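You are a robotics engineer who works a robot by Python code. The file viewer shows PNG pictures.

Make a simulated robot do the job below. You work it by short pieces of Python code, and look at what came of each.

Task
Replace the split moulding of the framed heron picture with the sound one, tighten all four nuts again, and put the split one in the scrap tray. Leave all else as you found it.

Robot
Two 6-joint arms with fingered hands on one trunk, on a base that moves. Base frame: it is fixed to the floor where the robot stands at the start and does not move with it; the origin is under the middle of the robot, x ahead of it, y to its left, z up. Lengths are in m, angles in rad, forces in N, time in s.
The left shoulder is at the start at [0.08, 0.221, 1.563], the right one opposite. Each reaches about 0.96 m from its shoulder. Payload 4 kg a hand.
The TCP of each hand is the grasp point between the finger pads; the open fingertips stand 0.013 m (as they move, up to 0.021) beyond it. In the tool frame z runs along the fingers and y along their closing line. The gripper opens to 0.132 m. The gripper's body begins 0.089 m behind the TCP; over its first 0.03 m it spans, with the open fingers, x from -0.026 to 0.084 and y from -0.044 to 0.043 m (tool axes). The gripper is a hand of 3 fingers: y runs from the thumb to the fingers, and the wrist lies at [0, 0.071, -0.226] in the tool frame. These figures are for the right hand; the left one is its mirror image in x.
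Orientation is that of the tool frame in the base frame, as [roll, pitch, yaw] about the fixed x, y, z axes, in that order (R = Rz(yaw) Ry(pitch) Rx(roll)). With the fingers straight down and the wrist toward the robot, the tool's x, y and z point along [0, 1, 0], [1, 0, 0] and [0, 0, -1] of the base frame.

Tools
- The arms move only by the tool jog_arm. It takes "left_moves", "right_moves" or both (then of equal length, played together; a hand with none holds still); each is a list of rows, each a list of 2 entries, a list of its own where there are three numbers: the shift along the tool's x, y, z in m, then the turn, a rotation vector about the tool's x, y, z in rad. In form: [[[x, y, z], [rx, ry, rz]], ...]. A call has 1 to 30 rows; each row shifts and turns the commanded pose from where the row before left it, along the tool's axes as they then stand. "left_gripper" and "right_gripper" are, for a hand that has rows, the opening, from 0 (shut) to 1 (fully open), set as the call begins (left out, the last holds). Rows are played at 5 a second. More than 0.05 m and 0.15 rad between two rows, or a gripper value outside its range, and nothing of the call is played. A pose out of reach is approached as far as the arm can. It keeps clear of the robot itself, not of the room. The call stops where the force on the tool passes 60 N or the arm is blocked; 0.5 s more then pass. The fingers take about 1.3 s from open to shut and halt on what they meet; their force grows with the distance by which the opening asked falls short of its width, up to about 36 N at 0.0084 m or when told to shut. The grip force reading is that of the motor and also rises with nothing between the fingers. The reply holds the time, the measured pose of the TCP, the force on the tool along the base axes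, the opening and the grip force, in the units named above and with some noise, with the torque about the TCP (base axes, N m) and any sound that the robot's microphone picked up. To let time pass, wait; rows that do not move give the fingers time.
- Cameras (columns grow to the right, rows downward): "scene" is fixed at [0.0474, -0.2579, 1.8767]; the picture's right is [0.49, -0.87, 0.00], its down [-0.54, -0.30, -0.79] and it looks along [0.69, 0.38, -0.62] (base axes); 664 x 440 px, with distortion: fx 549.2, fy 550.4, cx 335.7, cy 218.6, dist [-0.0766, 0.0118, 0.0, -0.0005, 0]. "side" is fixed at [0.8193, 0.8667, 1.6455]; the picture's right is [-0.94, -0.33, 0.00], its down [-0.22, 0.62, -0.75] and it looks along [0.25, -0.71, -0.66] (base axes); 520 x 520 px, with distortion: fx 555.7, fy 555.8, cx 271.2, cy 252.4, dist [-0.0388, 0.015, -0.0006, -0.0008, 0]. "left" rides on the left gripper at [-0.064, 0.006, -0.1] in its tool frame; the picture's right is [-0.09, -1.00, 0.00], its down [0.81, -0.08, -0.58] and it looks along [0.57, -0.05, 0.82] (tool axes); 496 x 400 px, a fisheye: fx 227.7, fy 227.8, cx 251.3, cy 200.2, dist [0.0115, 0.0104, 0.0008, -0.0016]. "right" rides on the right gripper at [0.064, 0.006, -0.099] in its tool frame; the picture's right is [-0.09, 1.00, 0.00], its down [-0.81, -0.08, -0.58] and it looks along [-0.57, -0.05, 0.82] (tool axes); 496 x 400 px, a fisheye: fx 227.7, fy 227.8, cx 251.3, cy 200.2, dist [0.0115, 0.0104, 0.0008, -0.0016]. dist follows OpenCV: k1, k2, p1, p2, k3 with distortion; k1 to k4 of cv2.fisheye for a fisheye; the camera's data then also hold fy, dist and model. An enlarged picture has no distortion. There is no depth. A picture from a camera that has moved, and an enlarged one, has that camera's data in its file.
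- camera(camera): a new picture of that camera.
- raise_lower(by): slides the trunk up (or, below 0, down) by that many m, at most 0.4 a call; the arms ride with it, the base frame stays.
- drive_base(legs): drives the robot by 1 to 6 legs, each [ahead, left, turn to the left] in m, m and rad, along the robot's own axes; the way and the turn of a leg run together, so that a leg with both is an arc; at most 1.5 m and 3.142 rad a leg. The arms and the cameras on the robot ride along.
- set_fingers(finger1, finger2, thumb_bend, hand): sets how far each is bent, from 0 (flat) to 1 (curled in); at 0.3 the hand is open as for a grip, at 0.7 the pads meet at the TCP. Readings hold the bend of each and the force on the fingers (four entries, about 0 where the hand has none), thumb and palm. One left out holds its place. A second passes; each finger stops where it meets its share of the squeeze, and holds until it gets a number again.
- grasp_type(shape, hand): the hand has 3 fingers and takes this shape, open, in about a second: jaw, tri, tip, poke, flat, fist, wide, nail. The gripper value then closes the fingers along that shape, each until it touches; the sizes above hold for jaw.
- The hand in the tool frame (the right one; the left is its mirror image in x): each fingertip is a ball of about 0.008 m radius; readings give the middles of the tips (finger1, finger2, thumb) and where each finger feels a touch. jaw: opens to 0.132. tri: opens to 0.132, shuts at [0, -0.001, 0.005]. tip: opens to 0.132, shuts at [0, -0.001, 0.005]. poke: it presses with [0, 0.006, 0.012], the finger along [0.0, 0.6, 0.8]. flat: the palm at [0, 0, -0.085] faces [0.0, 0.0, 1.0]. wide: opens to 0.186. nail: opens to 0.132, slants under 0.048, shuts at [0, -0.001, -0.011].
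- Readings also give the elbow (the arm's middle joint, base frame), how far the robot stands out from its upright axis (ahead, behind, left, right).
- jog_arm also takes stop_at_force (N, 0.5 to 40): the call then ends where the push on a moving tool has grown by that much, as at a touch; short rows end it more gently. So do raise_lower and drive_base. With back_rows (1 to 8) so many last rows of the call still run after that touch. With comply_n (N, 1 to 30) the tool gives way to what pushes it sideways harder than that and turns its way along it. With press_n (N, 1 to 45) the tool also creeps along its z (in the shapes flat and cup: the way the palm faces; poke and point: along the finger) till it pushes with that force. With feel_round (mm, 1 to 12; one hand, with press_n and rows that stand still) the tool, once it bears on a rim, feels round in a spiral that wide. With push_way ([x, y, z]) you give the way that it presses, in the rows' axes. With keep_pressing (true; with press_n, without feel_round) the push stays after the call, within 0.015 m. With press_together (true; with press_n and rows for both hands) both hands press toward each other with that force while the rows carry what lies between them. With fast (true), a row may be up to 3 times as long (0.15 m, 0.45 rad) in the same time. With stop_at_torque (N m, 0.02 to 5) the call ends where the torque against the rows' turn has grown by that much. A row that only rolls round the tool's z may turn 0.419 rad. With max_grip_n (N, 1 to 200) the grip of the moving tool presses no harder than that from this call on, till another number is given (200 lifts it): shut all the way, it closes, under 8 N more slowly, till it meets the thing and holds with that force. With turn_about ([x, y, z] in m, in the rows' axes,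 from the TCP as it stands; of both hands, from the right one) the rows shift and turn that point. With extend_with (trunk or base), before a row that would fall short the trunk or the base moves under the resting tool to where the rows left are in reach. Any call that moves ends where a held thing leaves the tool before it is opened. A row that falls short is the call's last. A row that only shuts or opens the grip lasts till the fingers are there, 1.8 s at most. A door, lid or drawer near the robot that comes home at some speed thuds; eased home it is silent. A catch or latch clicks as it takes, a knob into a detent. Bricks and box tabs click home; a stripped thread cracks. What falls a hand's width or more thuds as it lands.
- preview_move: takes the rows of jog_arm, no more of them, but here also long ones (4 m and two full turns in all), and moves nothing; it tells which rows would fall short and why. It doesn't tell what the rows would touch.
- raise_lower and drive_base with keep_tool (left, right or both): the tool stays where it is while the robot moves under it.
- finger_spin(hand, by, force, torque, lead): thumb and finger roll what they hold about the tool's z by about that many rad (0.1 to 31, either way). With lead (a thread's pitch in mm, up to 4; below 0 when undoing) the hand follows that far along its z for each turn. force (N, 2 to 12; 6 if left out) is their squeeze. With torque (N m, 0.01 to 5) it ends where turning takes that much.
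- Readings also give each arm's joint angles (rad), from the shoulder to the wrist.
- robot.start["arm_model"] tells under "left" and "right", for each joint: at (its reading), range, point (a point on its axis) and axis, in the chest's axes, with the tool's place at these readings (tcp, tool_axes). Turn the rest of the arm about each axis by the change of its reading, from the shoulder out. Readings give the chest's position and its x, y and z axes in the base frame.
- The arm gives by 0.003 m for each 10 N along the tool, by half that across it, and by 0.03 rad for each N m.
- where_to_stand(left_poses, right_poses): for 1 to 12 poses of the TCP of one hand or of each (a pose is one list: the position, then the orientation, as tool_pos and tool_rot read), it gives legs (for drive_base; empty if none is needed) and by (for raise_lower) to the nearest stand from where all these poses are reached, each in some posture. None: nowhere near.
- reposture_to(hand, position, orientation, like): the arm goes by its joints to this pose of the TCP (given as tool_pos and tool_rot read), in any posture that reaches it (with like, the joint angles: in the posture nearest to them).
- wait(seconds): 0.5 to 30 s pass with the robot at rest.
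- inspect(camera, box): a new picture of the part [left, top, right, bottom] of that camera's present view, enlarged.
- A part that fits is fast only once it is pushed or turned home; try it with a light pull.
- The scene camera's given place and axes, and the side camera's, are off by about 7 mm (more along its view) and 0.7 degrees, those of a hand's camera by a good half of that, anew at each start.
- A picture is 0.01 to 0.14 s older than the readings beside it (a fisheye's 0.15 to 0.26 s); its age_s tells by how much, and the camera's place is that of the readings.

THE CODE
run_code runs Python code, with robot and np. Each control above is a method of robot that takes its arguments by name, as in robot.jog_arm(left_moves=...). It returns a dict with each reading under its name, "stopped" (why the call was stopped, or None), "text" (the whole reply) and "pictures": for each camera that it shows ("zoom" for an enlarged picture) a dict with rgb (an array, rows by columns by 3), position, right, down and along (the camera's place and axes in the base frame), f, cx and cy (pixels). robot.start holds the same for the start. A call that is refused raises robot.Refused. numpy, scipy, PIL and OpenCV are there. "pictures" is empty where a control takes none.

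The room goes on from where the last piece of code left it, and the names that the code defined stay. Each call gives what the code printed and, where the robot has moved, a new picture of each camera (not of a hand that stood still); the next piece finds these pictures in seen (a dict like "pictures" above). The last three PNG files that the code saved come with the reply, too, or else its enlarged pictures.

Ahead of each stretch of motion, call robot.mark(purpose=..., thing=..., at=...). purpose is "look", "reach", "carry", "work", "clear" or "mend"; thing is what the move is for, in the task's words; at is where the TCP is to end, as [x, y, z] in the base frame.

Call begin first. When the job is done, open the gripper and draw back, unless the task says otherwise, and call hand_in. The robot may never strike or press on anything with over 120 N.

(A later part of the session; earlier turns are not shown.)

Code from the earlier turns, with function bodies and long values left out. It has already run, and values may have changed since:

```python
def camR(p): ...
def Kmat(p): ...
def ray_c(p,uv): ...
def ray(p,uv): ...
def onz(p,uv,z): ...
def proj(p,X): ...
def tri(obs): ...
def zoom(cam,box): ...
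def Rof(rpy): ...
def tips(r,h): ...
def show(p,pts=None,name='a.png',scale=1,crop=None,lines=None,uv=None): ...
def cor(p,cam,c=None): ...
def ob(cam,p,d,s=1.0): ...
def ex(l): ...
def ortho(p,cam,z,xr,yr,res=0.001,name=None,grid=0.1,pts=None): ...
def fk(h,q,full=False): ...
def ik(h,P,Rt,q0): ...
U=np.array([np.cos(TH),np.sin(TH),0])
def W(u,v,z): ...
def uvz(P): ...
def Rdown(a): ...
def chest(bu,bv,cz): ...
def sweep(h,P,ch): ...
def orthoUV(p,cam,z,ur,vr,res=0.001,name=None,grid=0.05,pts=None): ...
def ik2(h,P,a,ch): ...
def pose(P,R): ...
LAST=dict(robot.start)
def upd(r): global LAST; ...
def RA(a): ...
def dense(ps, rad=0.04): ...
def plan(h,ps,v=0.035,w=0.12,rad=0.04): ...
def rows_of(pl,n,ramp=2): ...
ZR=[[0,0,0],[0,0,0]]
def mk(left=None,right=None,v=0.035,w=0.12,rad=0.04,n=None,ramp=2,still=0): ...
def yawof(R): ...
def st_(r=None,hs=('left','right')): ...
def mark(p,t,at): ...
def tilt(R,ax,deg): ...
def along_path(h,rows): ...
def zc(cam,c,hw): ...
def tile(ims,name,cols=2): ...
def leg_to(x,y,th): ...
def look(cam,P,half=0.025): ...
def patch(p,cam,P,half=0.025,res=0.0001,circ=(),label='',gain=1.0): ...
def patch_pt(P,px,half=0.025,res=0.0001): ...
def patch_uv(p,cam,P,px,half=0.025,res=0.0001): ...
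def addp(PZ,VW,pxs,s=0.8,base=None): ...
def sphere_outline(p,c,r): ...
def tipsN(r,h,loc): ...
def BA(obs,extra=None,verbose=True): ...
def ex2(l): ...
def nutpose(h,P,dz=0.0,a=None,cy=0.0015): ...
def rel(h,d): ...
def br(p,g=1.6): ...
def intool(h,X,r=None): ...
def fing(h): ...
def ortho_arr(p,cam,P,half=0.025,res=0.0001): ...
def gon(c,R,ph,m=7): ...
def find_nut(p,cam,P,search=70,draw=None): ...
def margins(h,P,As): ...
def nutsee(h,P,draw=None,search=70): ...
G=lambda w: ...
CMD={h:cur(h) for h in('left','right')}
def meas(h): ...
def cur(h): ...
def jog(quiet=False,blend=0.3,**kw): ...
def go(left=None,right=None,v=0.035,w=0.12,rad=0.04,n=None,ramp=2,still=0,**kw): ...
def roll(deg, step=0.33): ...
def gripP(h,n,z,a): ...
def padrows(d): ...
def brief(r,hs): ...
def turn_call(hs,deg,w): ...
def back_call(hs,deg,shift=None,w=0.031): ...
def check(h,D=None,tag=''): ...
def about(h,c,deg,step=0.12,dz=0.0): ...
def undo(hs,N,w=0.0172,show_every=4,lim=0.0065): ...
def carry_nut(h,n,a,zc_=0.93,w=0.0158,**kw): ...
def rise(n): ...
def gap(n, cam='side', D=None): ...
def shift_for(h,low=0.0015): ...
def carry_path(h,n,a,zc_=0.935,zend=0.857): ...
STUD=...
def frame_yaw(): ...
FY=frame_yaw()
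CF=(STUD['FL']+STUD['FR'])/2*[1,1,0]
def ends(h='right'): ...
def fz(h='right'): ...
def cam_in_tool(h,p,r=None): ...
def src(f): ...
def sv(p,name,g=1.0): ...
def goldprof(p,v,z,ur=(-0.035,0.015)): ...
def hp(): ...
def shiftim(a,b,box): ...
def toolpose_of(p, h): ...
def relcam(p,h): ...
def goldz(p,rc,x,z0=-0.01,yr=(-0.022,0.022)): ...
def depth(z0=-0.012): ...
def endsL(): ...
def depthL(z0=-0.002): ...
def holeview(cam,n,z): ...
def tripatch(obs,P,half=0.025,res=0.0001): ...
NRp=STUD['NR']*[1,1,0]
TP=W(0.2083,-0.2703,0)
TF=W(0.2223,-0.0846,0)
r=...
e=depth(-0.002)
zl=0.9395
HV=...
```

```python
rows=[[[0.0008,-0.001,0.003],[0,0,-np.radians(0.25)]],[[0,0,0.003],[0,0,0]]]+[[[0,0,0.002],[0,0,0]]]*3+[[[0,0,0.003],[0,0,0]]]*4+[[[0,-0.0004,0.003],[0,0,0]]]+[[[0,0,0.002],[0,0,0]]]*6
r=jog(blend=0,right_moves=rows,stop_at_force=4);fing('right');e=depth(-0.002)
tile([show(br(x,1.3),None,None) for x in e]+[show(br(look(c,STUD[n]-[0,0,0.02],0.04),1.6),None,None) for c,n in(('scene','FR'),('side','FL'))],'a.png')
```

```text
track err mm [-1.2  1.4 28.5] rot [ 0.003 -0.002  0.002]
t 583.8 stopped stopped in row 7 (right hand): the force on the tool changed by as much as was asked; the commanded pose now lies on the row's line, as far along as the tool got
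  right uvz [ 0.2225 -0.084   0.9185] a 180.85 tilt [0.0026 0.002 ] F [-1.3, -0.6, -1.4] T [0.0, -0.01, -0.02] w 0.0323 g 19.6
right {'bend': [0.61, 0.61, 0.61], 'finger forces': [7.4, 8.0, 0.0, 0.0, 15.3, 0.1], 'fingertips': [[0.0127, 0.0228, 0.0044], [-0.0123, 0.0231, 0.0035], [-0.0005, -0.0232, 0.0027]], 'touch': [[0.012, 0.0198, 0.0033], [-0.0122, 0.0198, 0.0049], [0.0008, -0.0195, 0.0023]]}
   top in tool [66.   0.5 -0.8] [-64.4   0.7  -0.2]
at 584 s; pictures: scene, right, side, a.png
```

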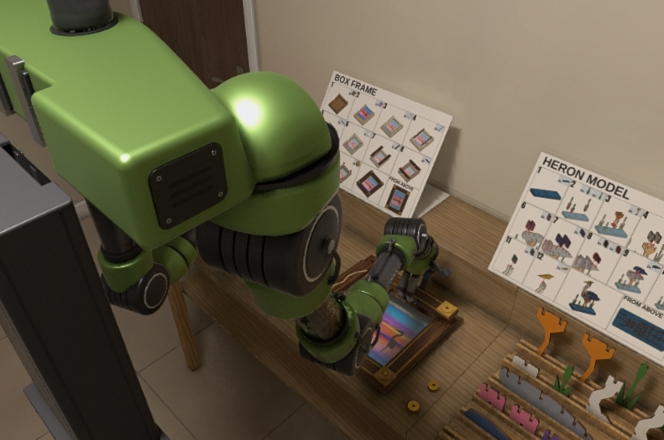

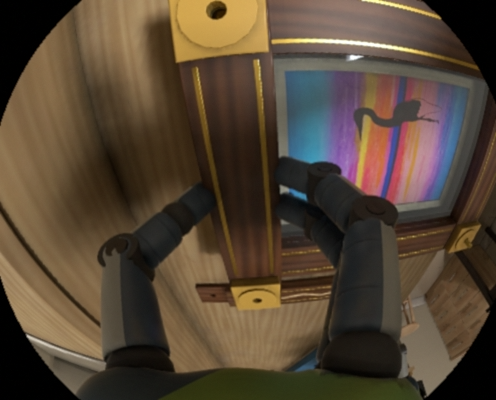

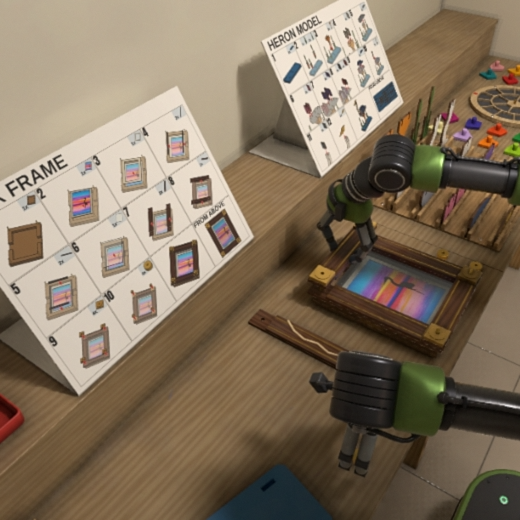

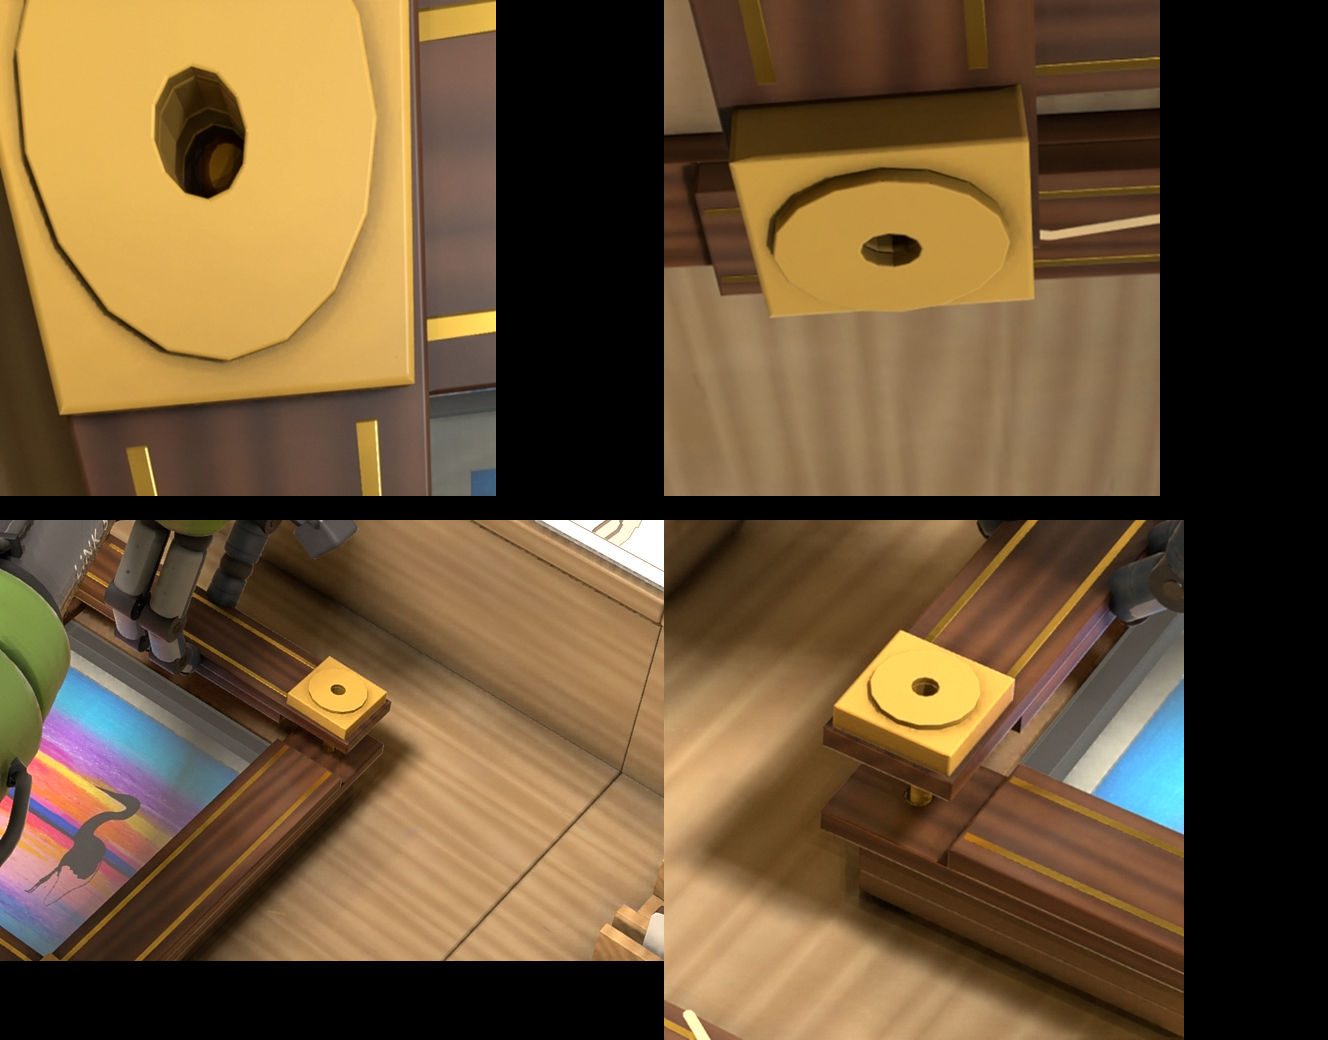

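```python
zl=0.9285
HV={k:holeview(k[0],k[1],zl) for k in [('side','FL'),('right','FL'),('scene','FR'),('right','FR')]}
D=[v[1] for v in HV.values()]
for cam,n,z in [('side','NL',0.9137),('scene','NR',0.9137)]:
    P=STUD[n]*[1,1,0]+[0,0,z];p=look(cam,P,0.04);D.append(patch(p,cam,P,circ=(0.0019,),label='%s %s'%(n,cam),gain=1.4))
tile(D,'a.png',3)
print(LAST['text'])
```

```text
clock: 583.8
left_tool_pos: [0.8424, 0.4285, 0.9]
left_tool_rot: [3.138, 0.005, 3.052]
left_ft_force: [1.0, 0.3, 0.0]
left_ft_torque: [-0.01, 0.02, -0.03]
left_width: 0.0553
left_grasp_force: 0.0
left_shape: jaw
left_bend: [0.54, 0.54, 0.53]
left_finger forces: [0.1, 0.0, 0.1, 0.1, 0.0, 0.0]
left_fingertips: [[-0.0118, 0.0347, 0.0048], [0.013, 0.0352, 0.0046], [0.0003, -0.0374, 0.0036]]
left_joint angles: [0.398, -0.112, 0.0, 1.735, 0.688, -1.752, 1.424]
left_elbow: [0.5067, 0.4497, 1.1438]
right_tool_pos: [0.9655, 0.0393, 0.9185]
right_tool_rot: [-3.139, 0.002, -1.822]
right_ft_force: [-1.3, -0.6, -1.4]
right_ft_torque: [0.0, -0.01, -0.02]
right_width: 0.0323
right_grasp_force: 19.6
right_shape: jaw
right_bend: [0.61, 0.61, 0.61]
right_finger forces: [7.4, 8.0, 0.0, 0.0, 15.3, 0.1]
right_fingertips: [[0.0127, 0.0228, 0.0044], [-0.0123, 0.0231, 0.0035], [-0.0005, -0.0232, 0.0027]]
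right_touch: [[0.012, 0.0198, 0.0033], [-0.0122, 0.0198, 0.0049], [0.0008, -0.0195, 0.0023]]
right_joint angles: [-0.325, 0.328, 0.0, 1.25, -0.255, -0.916, -2.737]
right_elbow: [0.551, 0.0352, 1.1782]
right joints allow a turn about the tool's z of: [1.92, -0.175]
trunk travel left (down, up): [-0.776, 0.064]
robot x, y, heading: [0.3727, 0.2554, -0.256]
stands out: [0.693, 0.29, 0.417, 0.311]
chest position: [0.3788, 0.2564, 1.5235]
chest axes: [[0.9668, -0.2555, -0.002], [0.2555, 0.9668, -0.0006], [0.0021, 0.0, 1.0]]
stopped in row 7 (right hand): the force on the tool changed by as much as was asked; the commanded pose now lies on the row's line, as far along as the tool got
at 584 s; pictures: a.png
```

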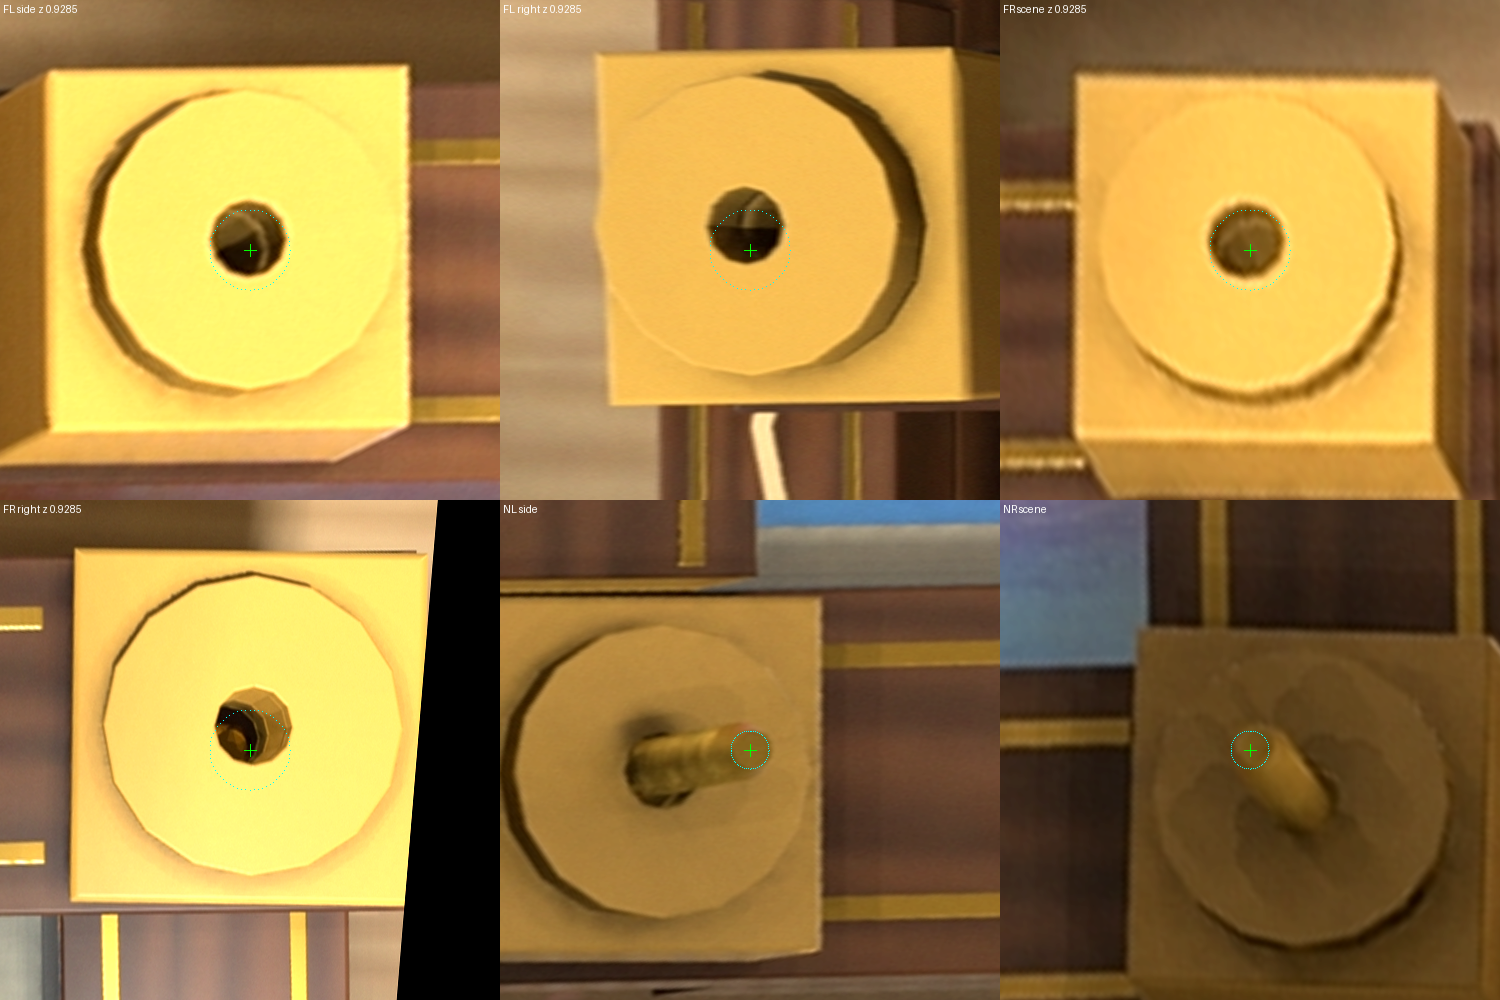

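```python
rows=[[[0,0.0005,0.001],[0,0,0]]]+[[[0,0,0.002],[0,0,0]]]*2+[[[0,0,0.003],[0,0,0]]]*3+[[[0,-0.0006,0.002],[0,0,0]]]+[[[0,0,0.002],[0,0,0]]]*7
r=jog(blend=0,right_moves=rows,stop_at_force=5);fing('right');e=depth(-0.002)
tile([show(br(x,1.3),None,None) for x in e]+[show(br(look(c,STUD[n]-[0,0,0.02],0.04),1.6),None,None) for c,n in(('scene','FR'),('side','FL'))],'a.png')
```

```text
track err mm [ 0.3 -1.6 18.1] rot [-0.    -0.002  0.   ]
t 585.8 stopped stopped in row 8 (right hand): the force on the tool changed by as much as was asked; the commanded pose now lies on the row's line, as far along as the tool got
  right uvz [ 0.223  -0.0855  0.9066] a 180.85 tilt [0.0025 0.004 ] F [-0.2, 1.0, -1.0] T [0.03, 0.01, 0.04] w 0.0313 g 20.2
right {'bend': [0.62, 0.62, 0.61], 'finger forces': [9.6, 8.8, 0.1, 0.0, 18.2, 0.0], 'fingertips': [[0.0125, 0.0218, 0.0055], [-0.0114, 0.022, 0.0044], [0.0003, -0.021, 0.0039]], 'touch': [[0.0124, 0.0209, 0.0054], [-0.0121, 0.0203, 0.0053], [-0.0001, -0.0194, 0.003]]}
   top in tool [65.9  0.9  3.1] [-66.8   1.1   1.6]
at 586 s; pictures: scene, right, side, a.png
```

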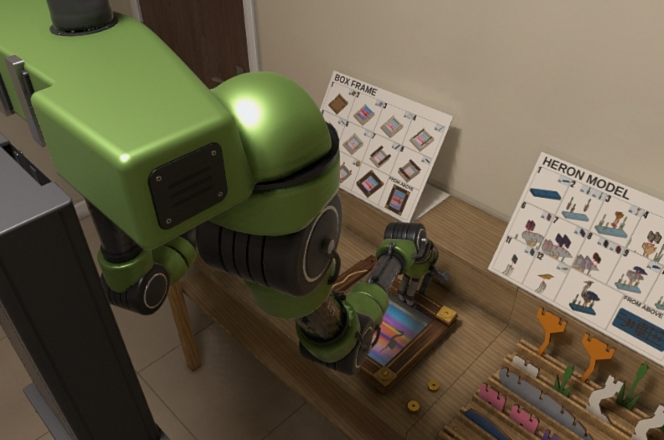

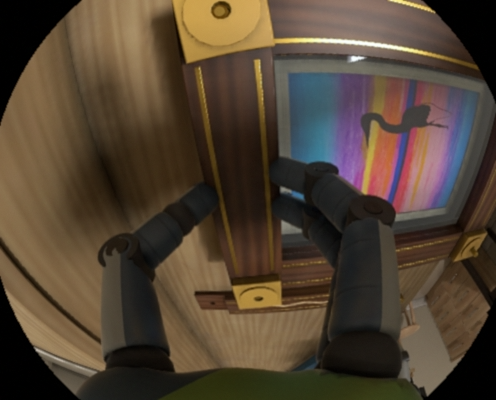

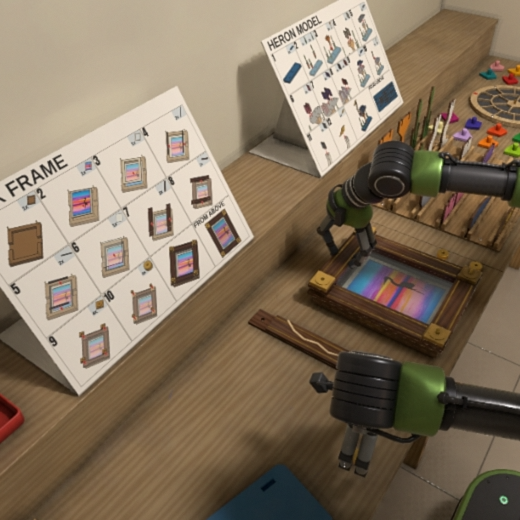

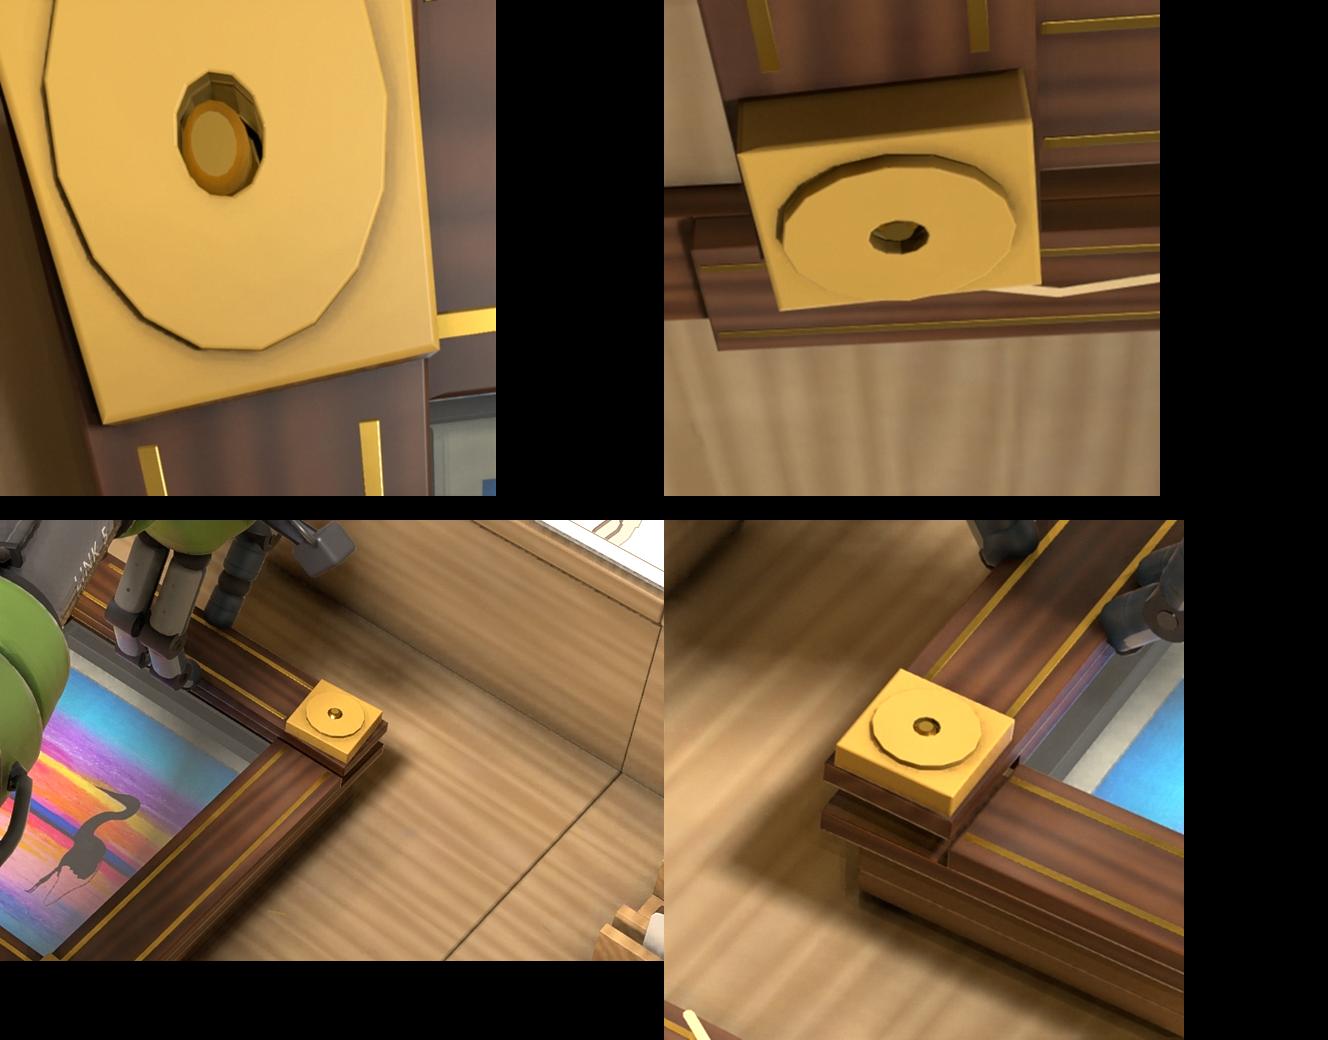

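```python
def zat(cam,P,hw):
    p=cor(robot.camera(camera=cam)['pictures'][cam],cam);c=proj(p,P)[0]
    return zoom(cam,[c[0]-hw,c[1]-hw,c[0]+hw,c[1]+hw])
a=zat('side',STUD['FL']+[0,0,-0.02]-0.01*U,24);b=zat('scene',STUD['FR']+[0,0,-0.02]-0.005*U,22)
c=zoom('right',[250,20,330,100]);d=zoom('right',[255,235,325,305])
show(br(a,1.9),None,'a.png',scale=2);show(br(b,1.9),None,'b.png',scale=2)
tile([show(br(c,1.6),None,None,scale=1.4),show(br(d,1.9),None,None,scale=1.4)],'c.png')
```

```text
at 586 s; pictures: a.png, b.png, c.png
```

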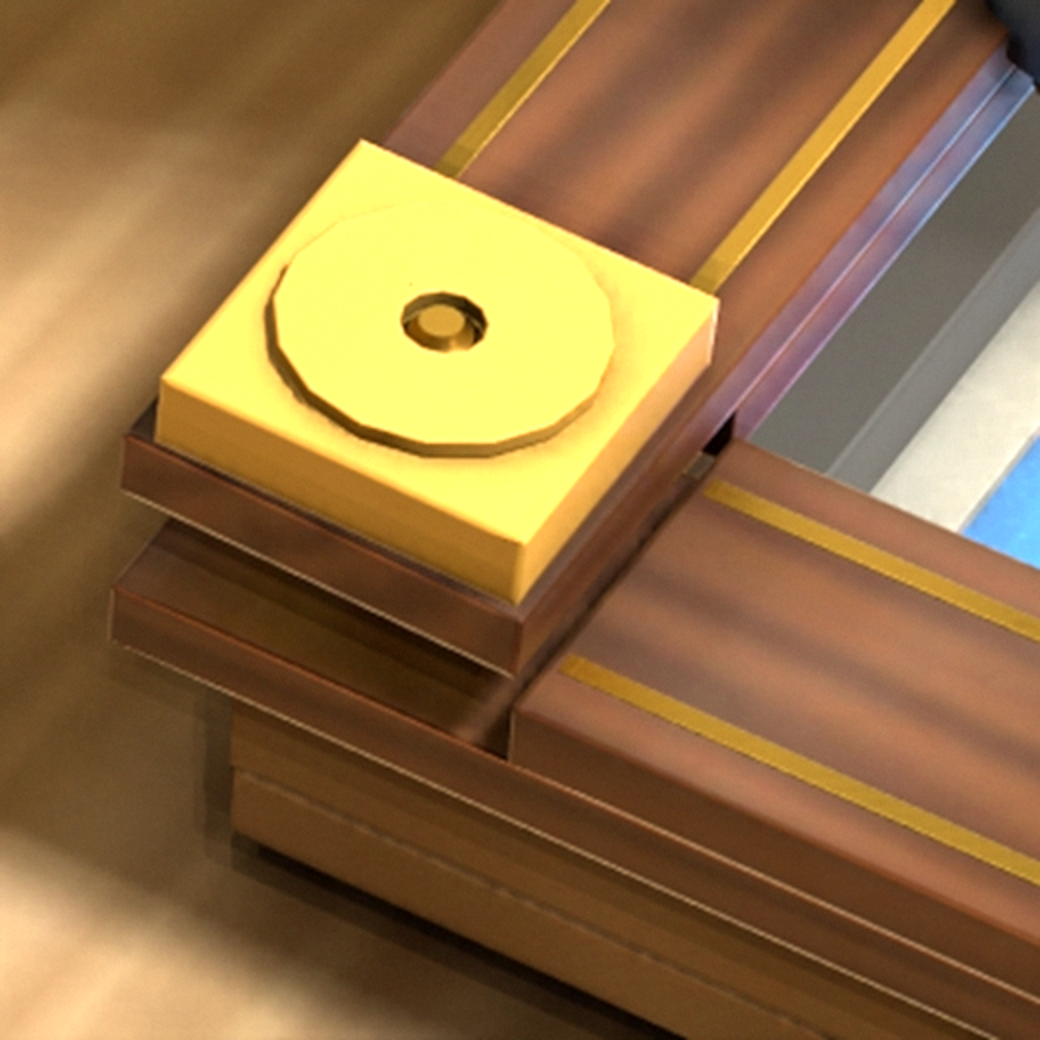

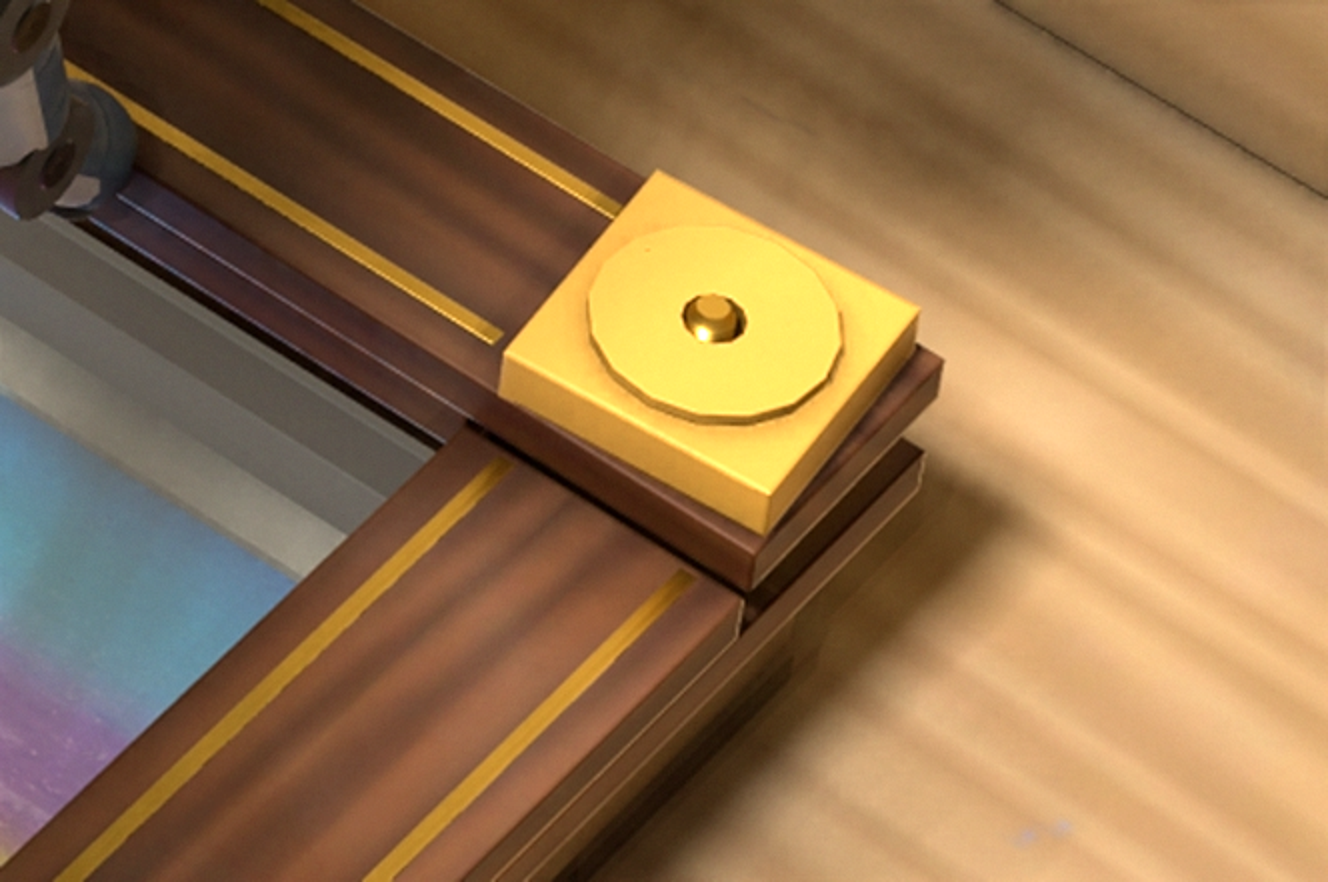

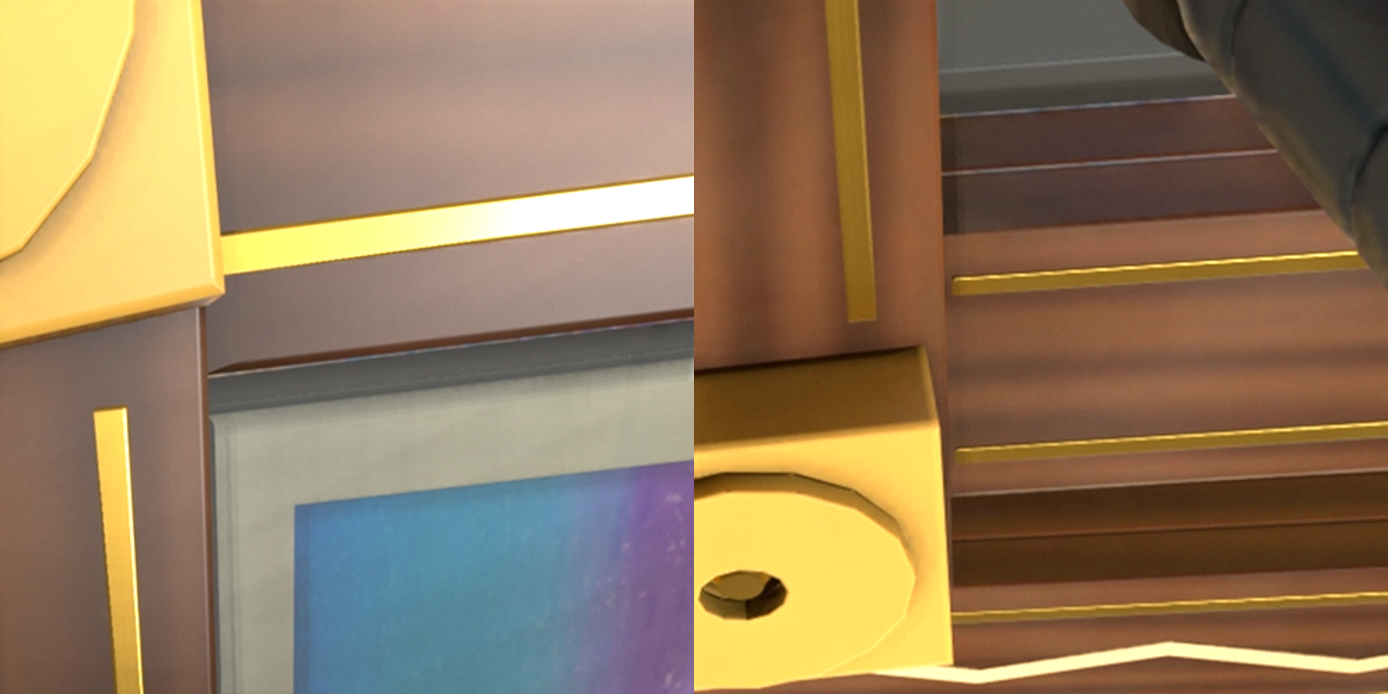

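```python
rows=[[[-0.0012,-0.0008,0.0],[0,0,-np.radians(0.2)]]]+[[[0,0,0.002],[0,0,0]]]*7
r=jog(blend=0,right_moves=rows,stop_at_force=5);fing('right');e=depth(0.002)
a=zat('side',STUD['FL']+[0,0,-0.02]-0.01*U,24);b=zat('scene',STUD['FR']+[0,0,-0.02]-0.005*U,22)
tile([show(br(x,1.3),None,None) for x in e]+[show(br(b,1.8),None,None),show(br(a,1.8),None,None)],'a.png')
```

```text
track err mm [-2.2 -0.5 12.5] rot [-0.     0.004 -0.001]
t 586.9 stopped stopped in row 3 (right hand): the force on the tool changed by as much as was asked; the commanded pose now lies on the row's line, as far along as the tool got
  right uvz [ 0.2217 -0.0847  0.9051] a 181.08 tilt [0.0026 0.    ] F [-3.7, -0.8, -0.9] T [0.02, 0.03, -0.08] w 0.0295 g 20.3
right {'bend': [0.62, 0.62, 0.62], 'finger forces': [8.1, 8.6, 0.1, 0.1, 14.2, 0.0], 'fingertips': [[0.012, 0.0211, 0.0038], [-0.0116, 0.0205, 0.0051], [-0.0004, -0.0188, 0.002]], 'touch': [[0.0119, 0.0188, 0.0071], [-0.0113, 0.0192, 0.0073], [-0.0045, -0.0199, 0.0125]]}
   top in tool [65.9  0.1  7.9] [-74.8  -0.4  12.1]
at 587 s; pictures: scene, side, a.png
```

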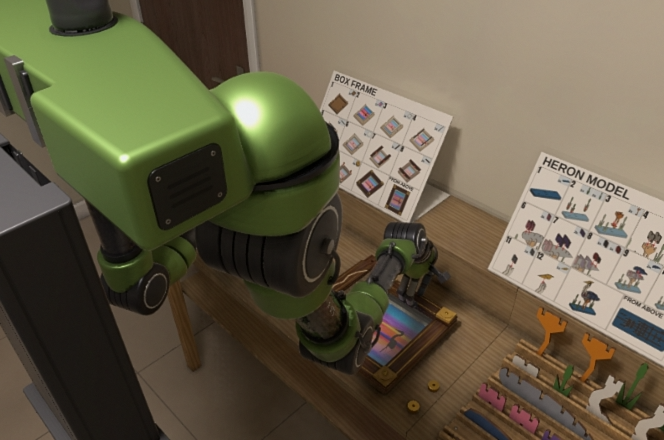

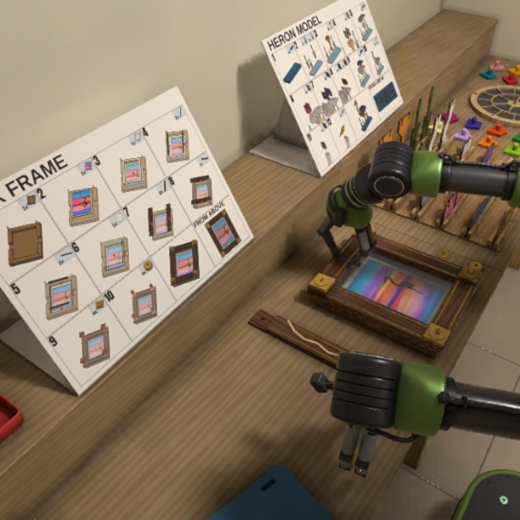

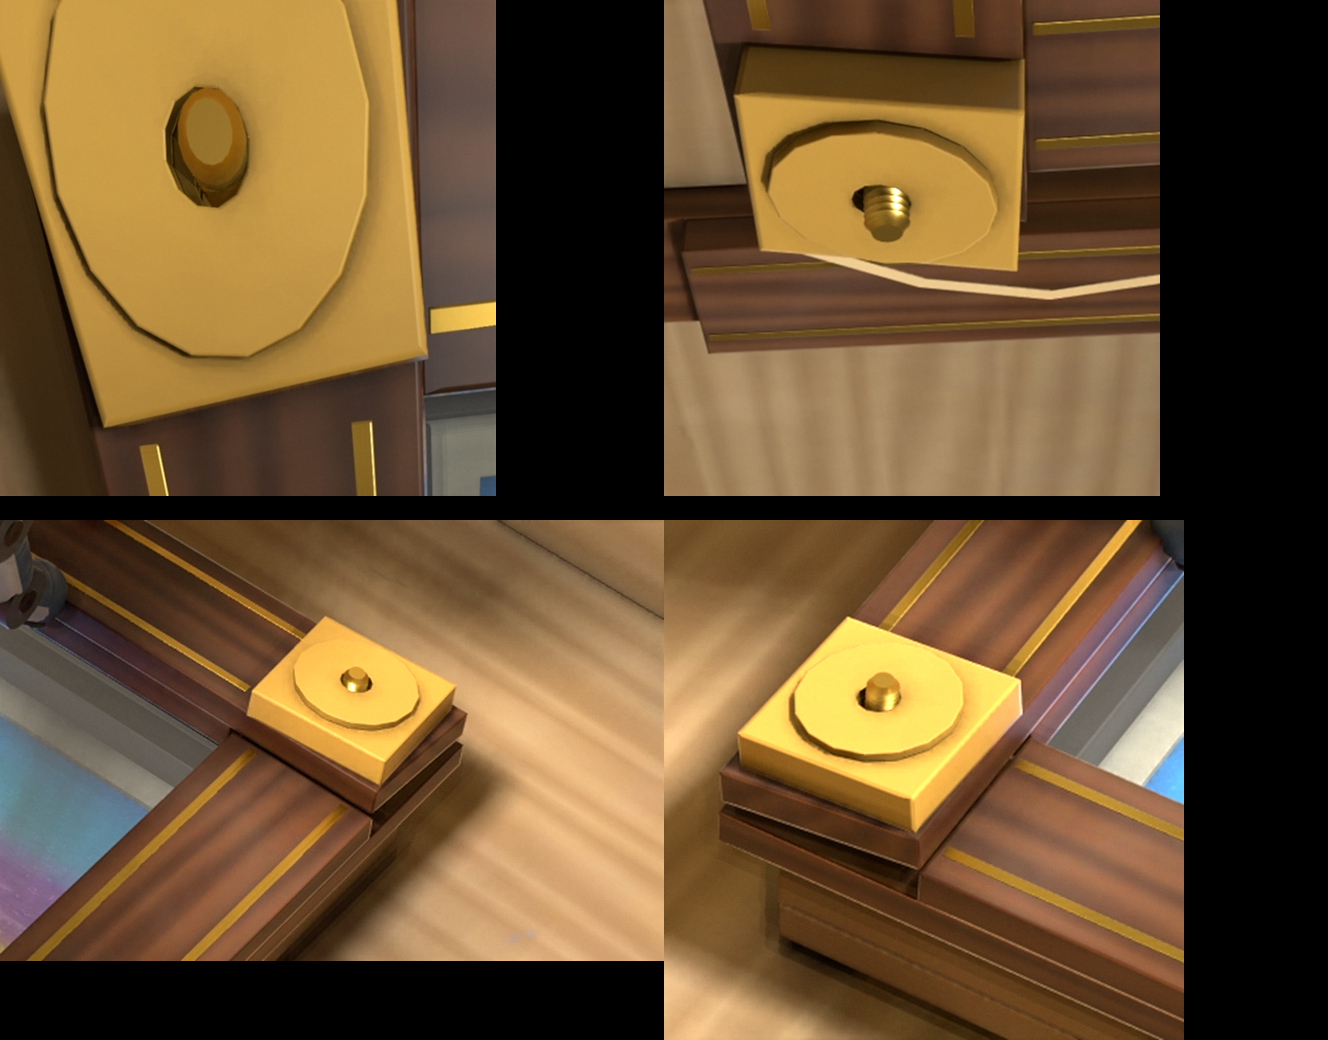

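```python
mark('mend','far short moulding',W(0.2223,-0.0846,0.893))
r=jog(blend=0,right_moves=[ZR,ZR,ZR],right_gripper=G(0.052));fing('right');e=depth(0.006)
a=zat('side',STUD['FL']+[0,0,-0.02]-0.01*U,24);b=zat('scene',STUD['FR']+[0,0,-0.02]-0.005*U,22)
show(br(a,1.7),None,'a.png',scale=2);show(br(b,1.8),None,'b.png',scale=2)
tile([show(br(x,1.3),None,None) for x in e]+[fz('right')],'c.png',3)
```

```text
track err mm [2.1 1.  0.3] rot [ 0.001 -0.001 -0.002]
t 588.2 stopped None
  right uvz [ 0.2238 -0.0838  0.9054] a 181.19 tilt [0.0036 0.0011] F [-0.2, -0.4, -0.1] T [0.01, 0.0, 0.01] w 0.0523 g 0.0
right {'mean force': [-1.27, -0.31, 0.32], 'bend': [0.54, 0.54, 0.54], 'finger forces': [0.1, 0.0, 0.0, 0.0, 0.1, 0.0], 'fingertips': [[0.0119, 0.034, 0.0045], [-0.0127, 0.0343, 0.0043], [-0.0001, -0.0346, 0.0045]]}
   top in tool [65.9  1.3 12. ] [-71.1   0.3  13.5]
at 588 s; pictures: scene, right, side, a.png, b.png, c.png
```

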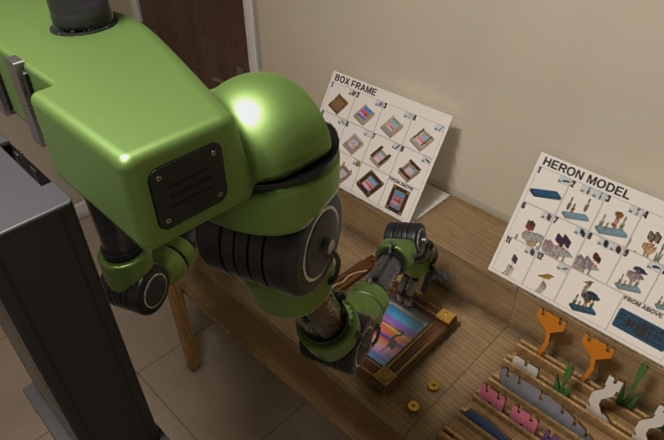

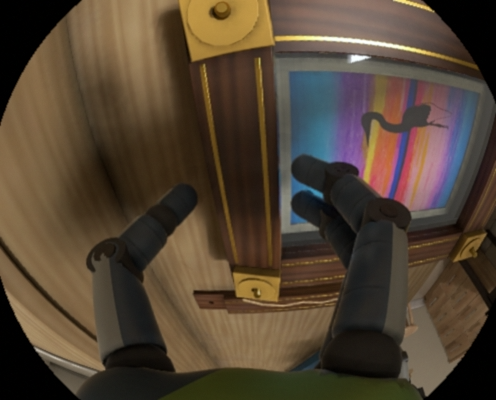

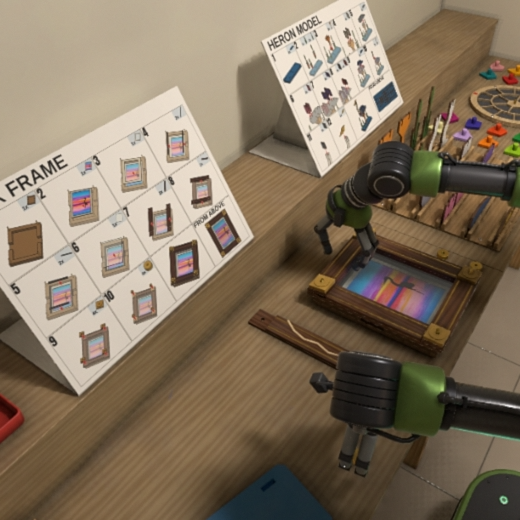

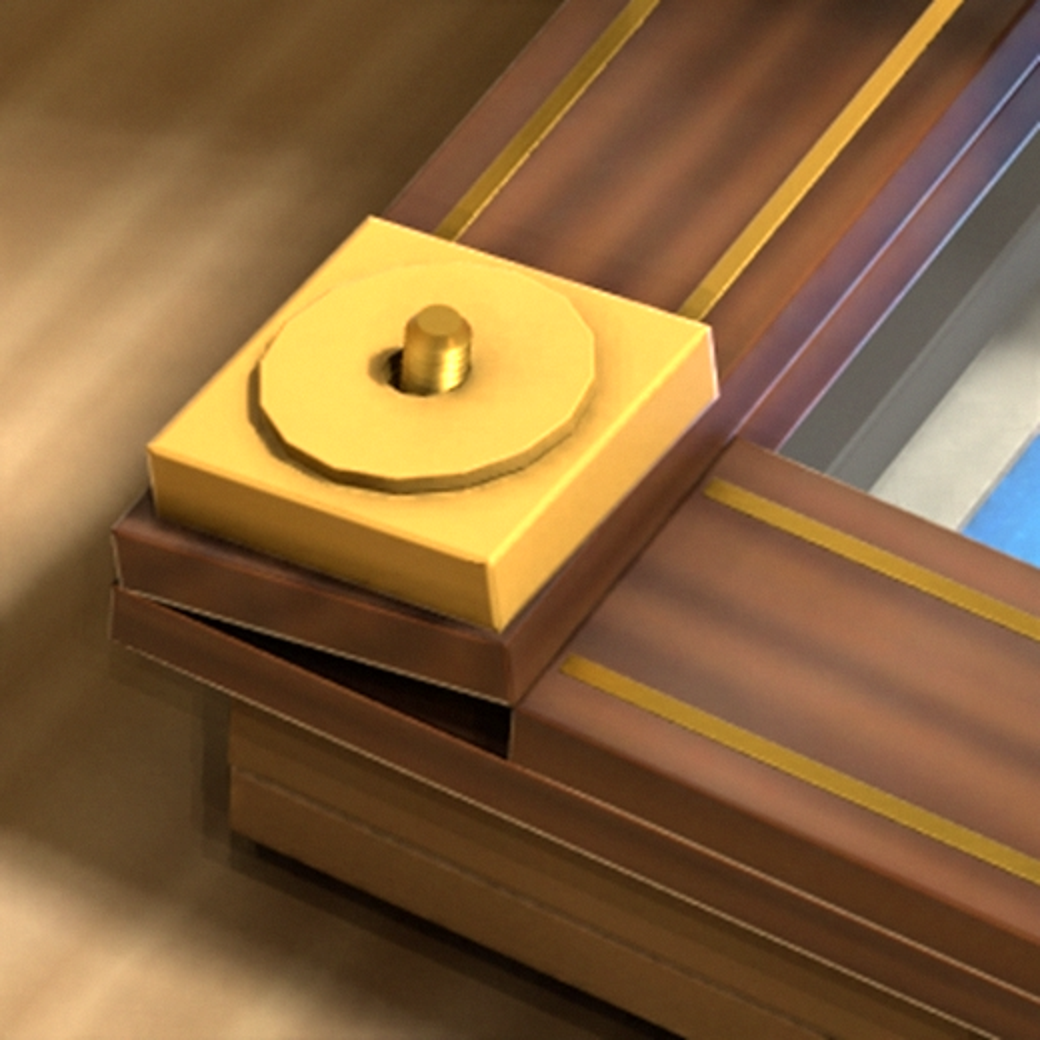

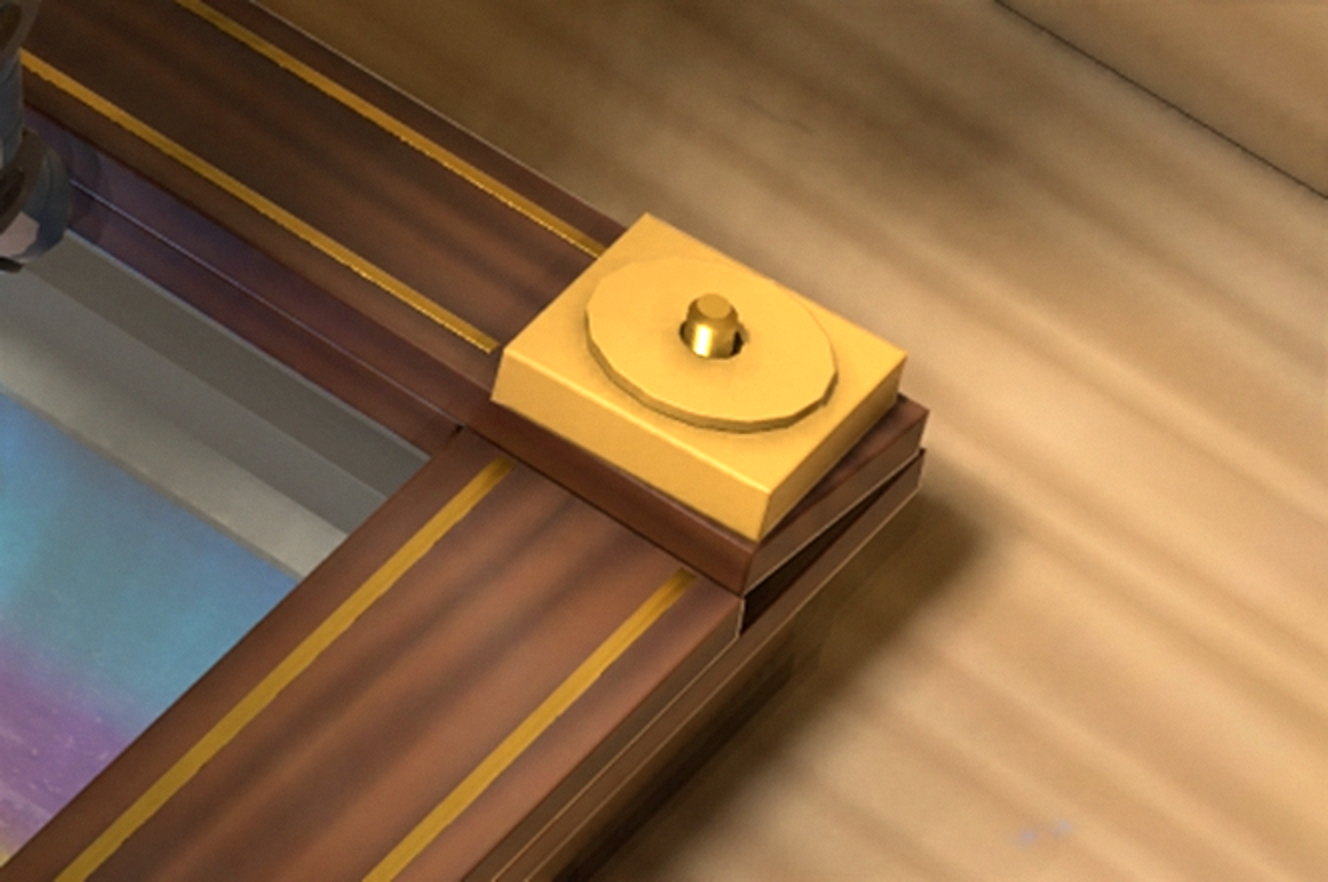

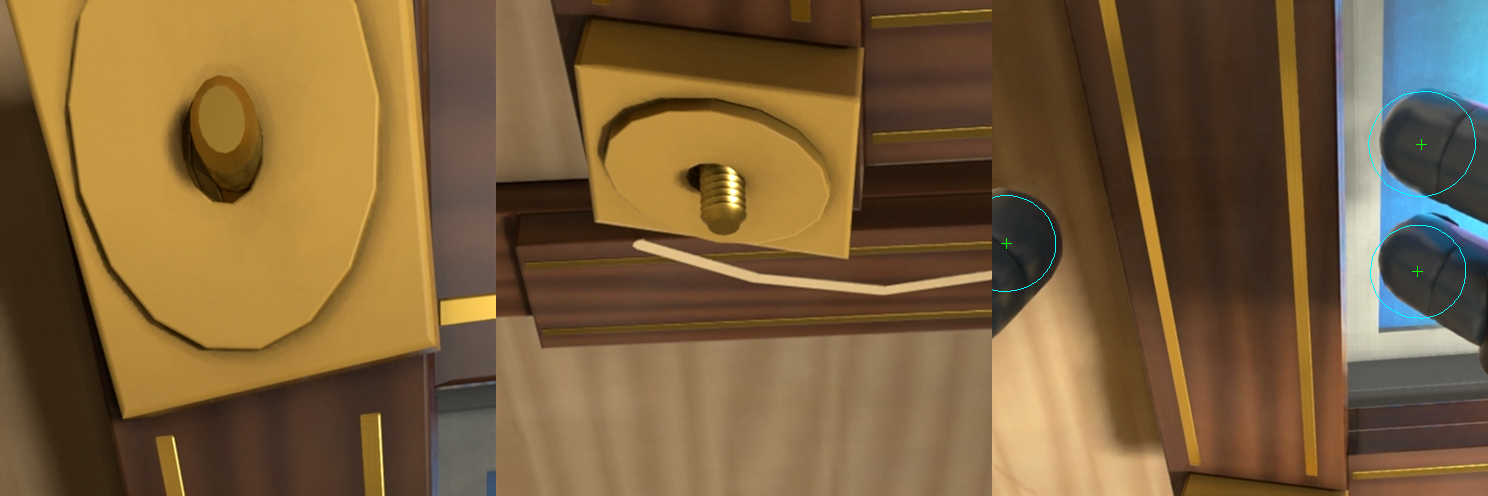

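```python
CMD['right']=(W(0.2235,-0.0840,0.9054),RA(181.1))
r=go(right=[(W(0.2235,-0.0840,0.8945),RA(180.9))],v=0.005,blend=0)
r=jog(blend=0,right_moves=[[[0,-0.001,0],[0,0,0]]]*8,stop_at_force=3.0);fing('right');e=depth(0.0)
a=zat('side',STUD['FL']+[0,0,-0.02]-0.01*U,24);b=zat('scene',STUD['FR']+[0,0,-0.02]-0.005*U,22)
tile([show(br(x,1.3),None,None) for x in e]+[show(br(b,1.8),None,None),show(br(a,1.8),None,None)],'a.png')
```

```text
track err mm [0.2 0.5 1. ] rot [ 0.004 -0.001 -0.005]
t 589.5 stopped None
  right uvz [ 0.2237 -0.0835  0.8955] a 181.19 tilt [0.0036 0.0011] F [0.6, -0.3, -0.6] T [0.01, -0.03, 0.01] w 0.0523 g 0.0
   track err mm [-0.6  1.  -0.8] rot [ 0.002 -0.001 -0.005]
t 592.1 stopped stopped in row 8 (right hand): the force on the tool changed by as much as was asked; the commanded pose now lies on the row's line, as far along as the tool got
  right uvz [ 0.2309 -0.0829  0.8937] a 181.19 tilt [0.0016 0.001 ] F [-2.5, 0.3, -0.2] T [-0.01, 0.01, 0.02] w 0.0522 g 0.0
right {'bend': [0.54, 0.54, 0.54], 'finger forces': [1.1, 0.9, 0.0, 0.0, 0.0, 0.1], 'fingertips': [[0.0119, 0.034, 0.0045], [-0.0127, 0.0343, 0.0043], [-0.0001, -0.0346, 0.0045]], 'touch': [[0.0118, 0.0285, 0.0058], [-0.0106, 0.0276, 0.0053], None]}
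   top in tool [66.   8.5 -0.7] [-60.9   7.9  -0.9]
at 592 s; pictures: scene, right, side, a.png
```

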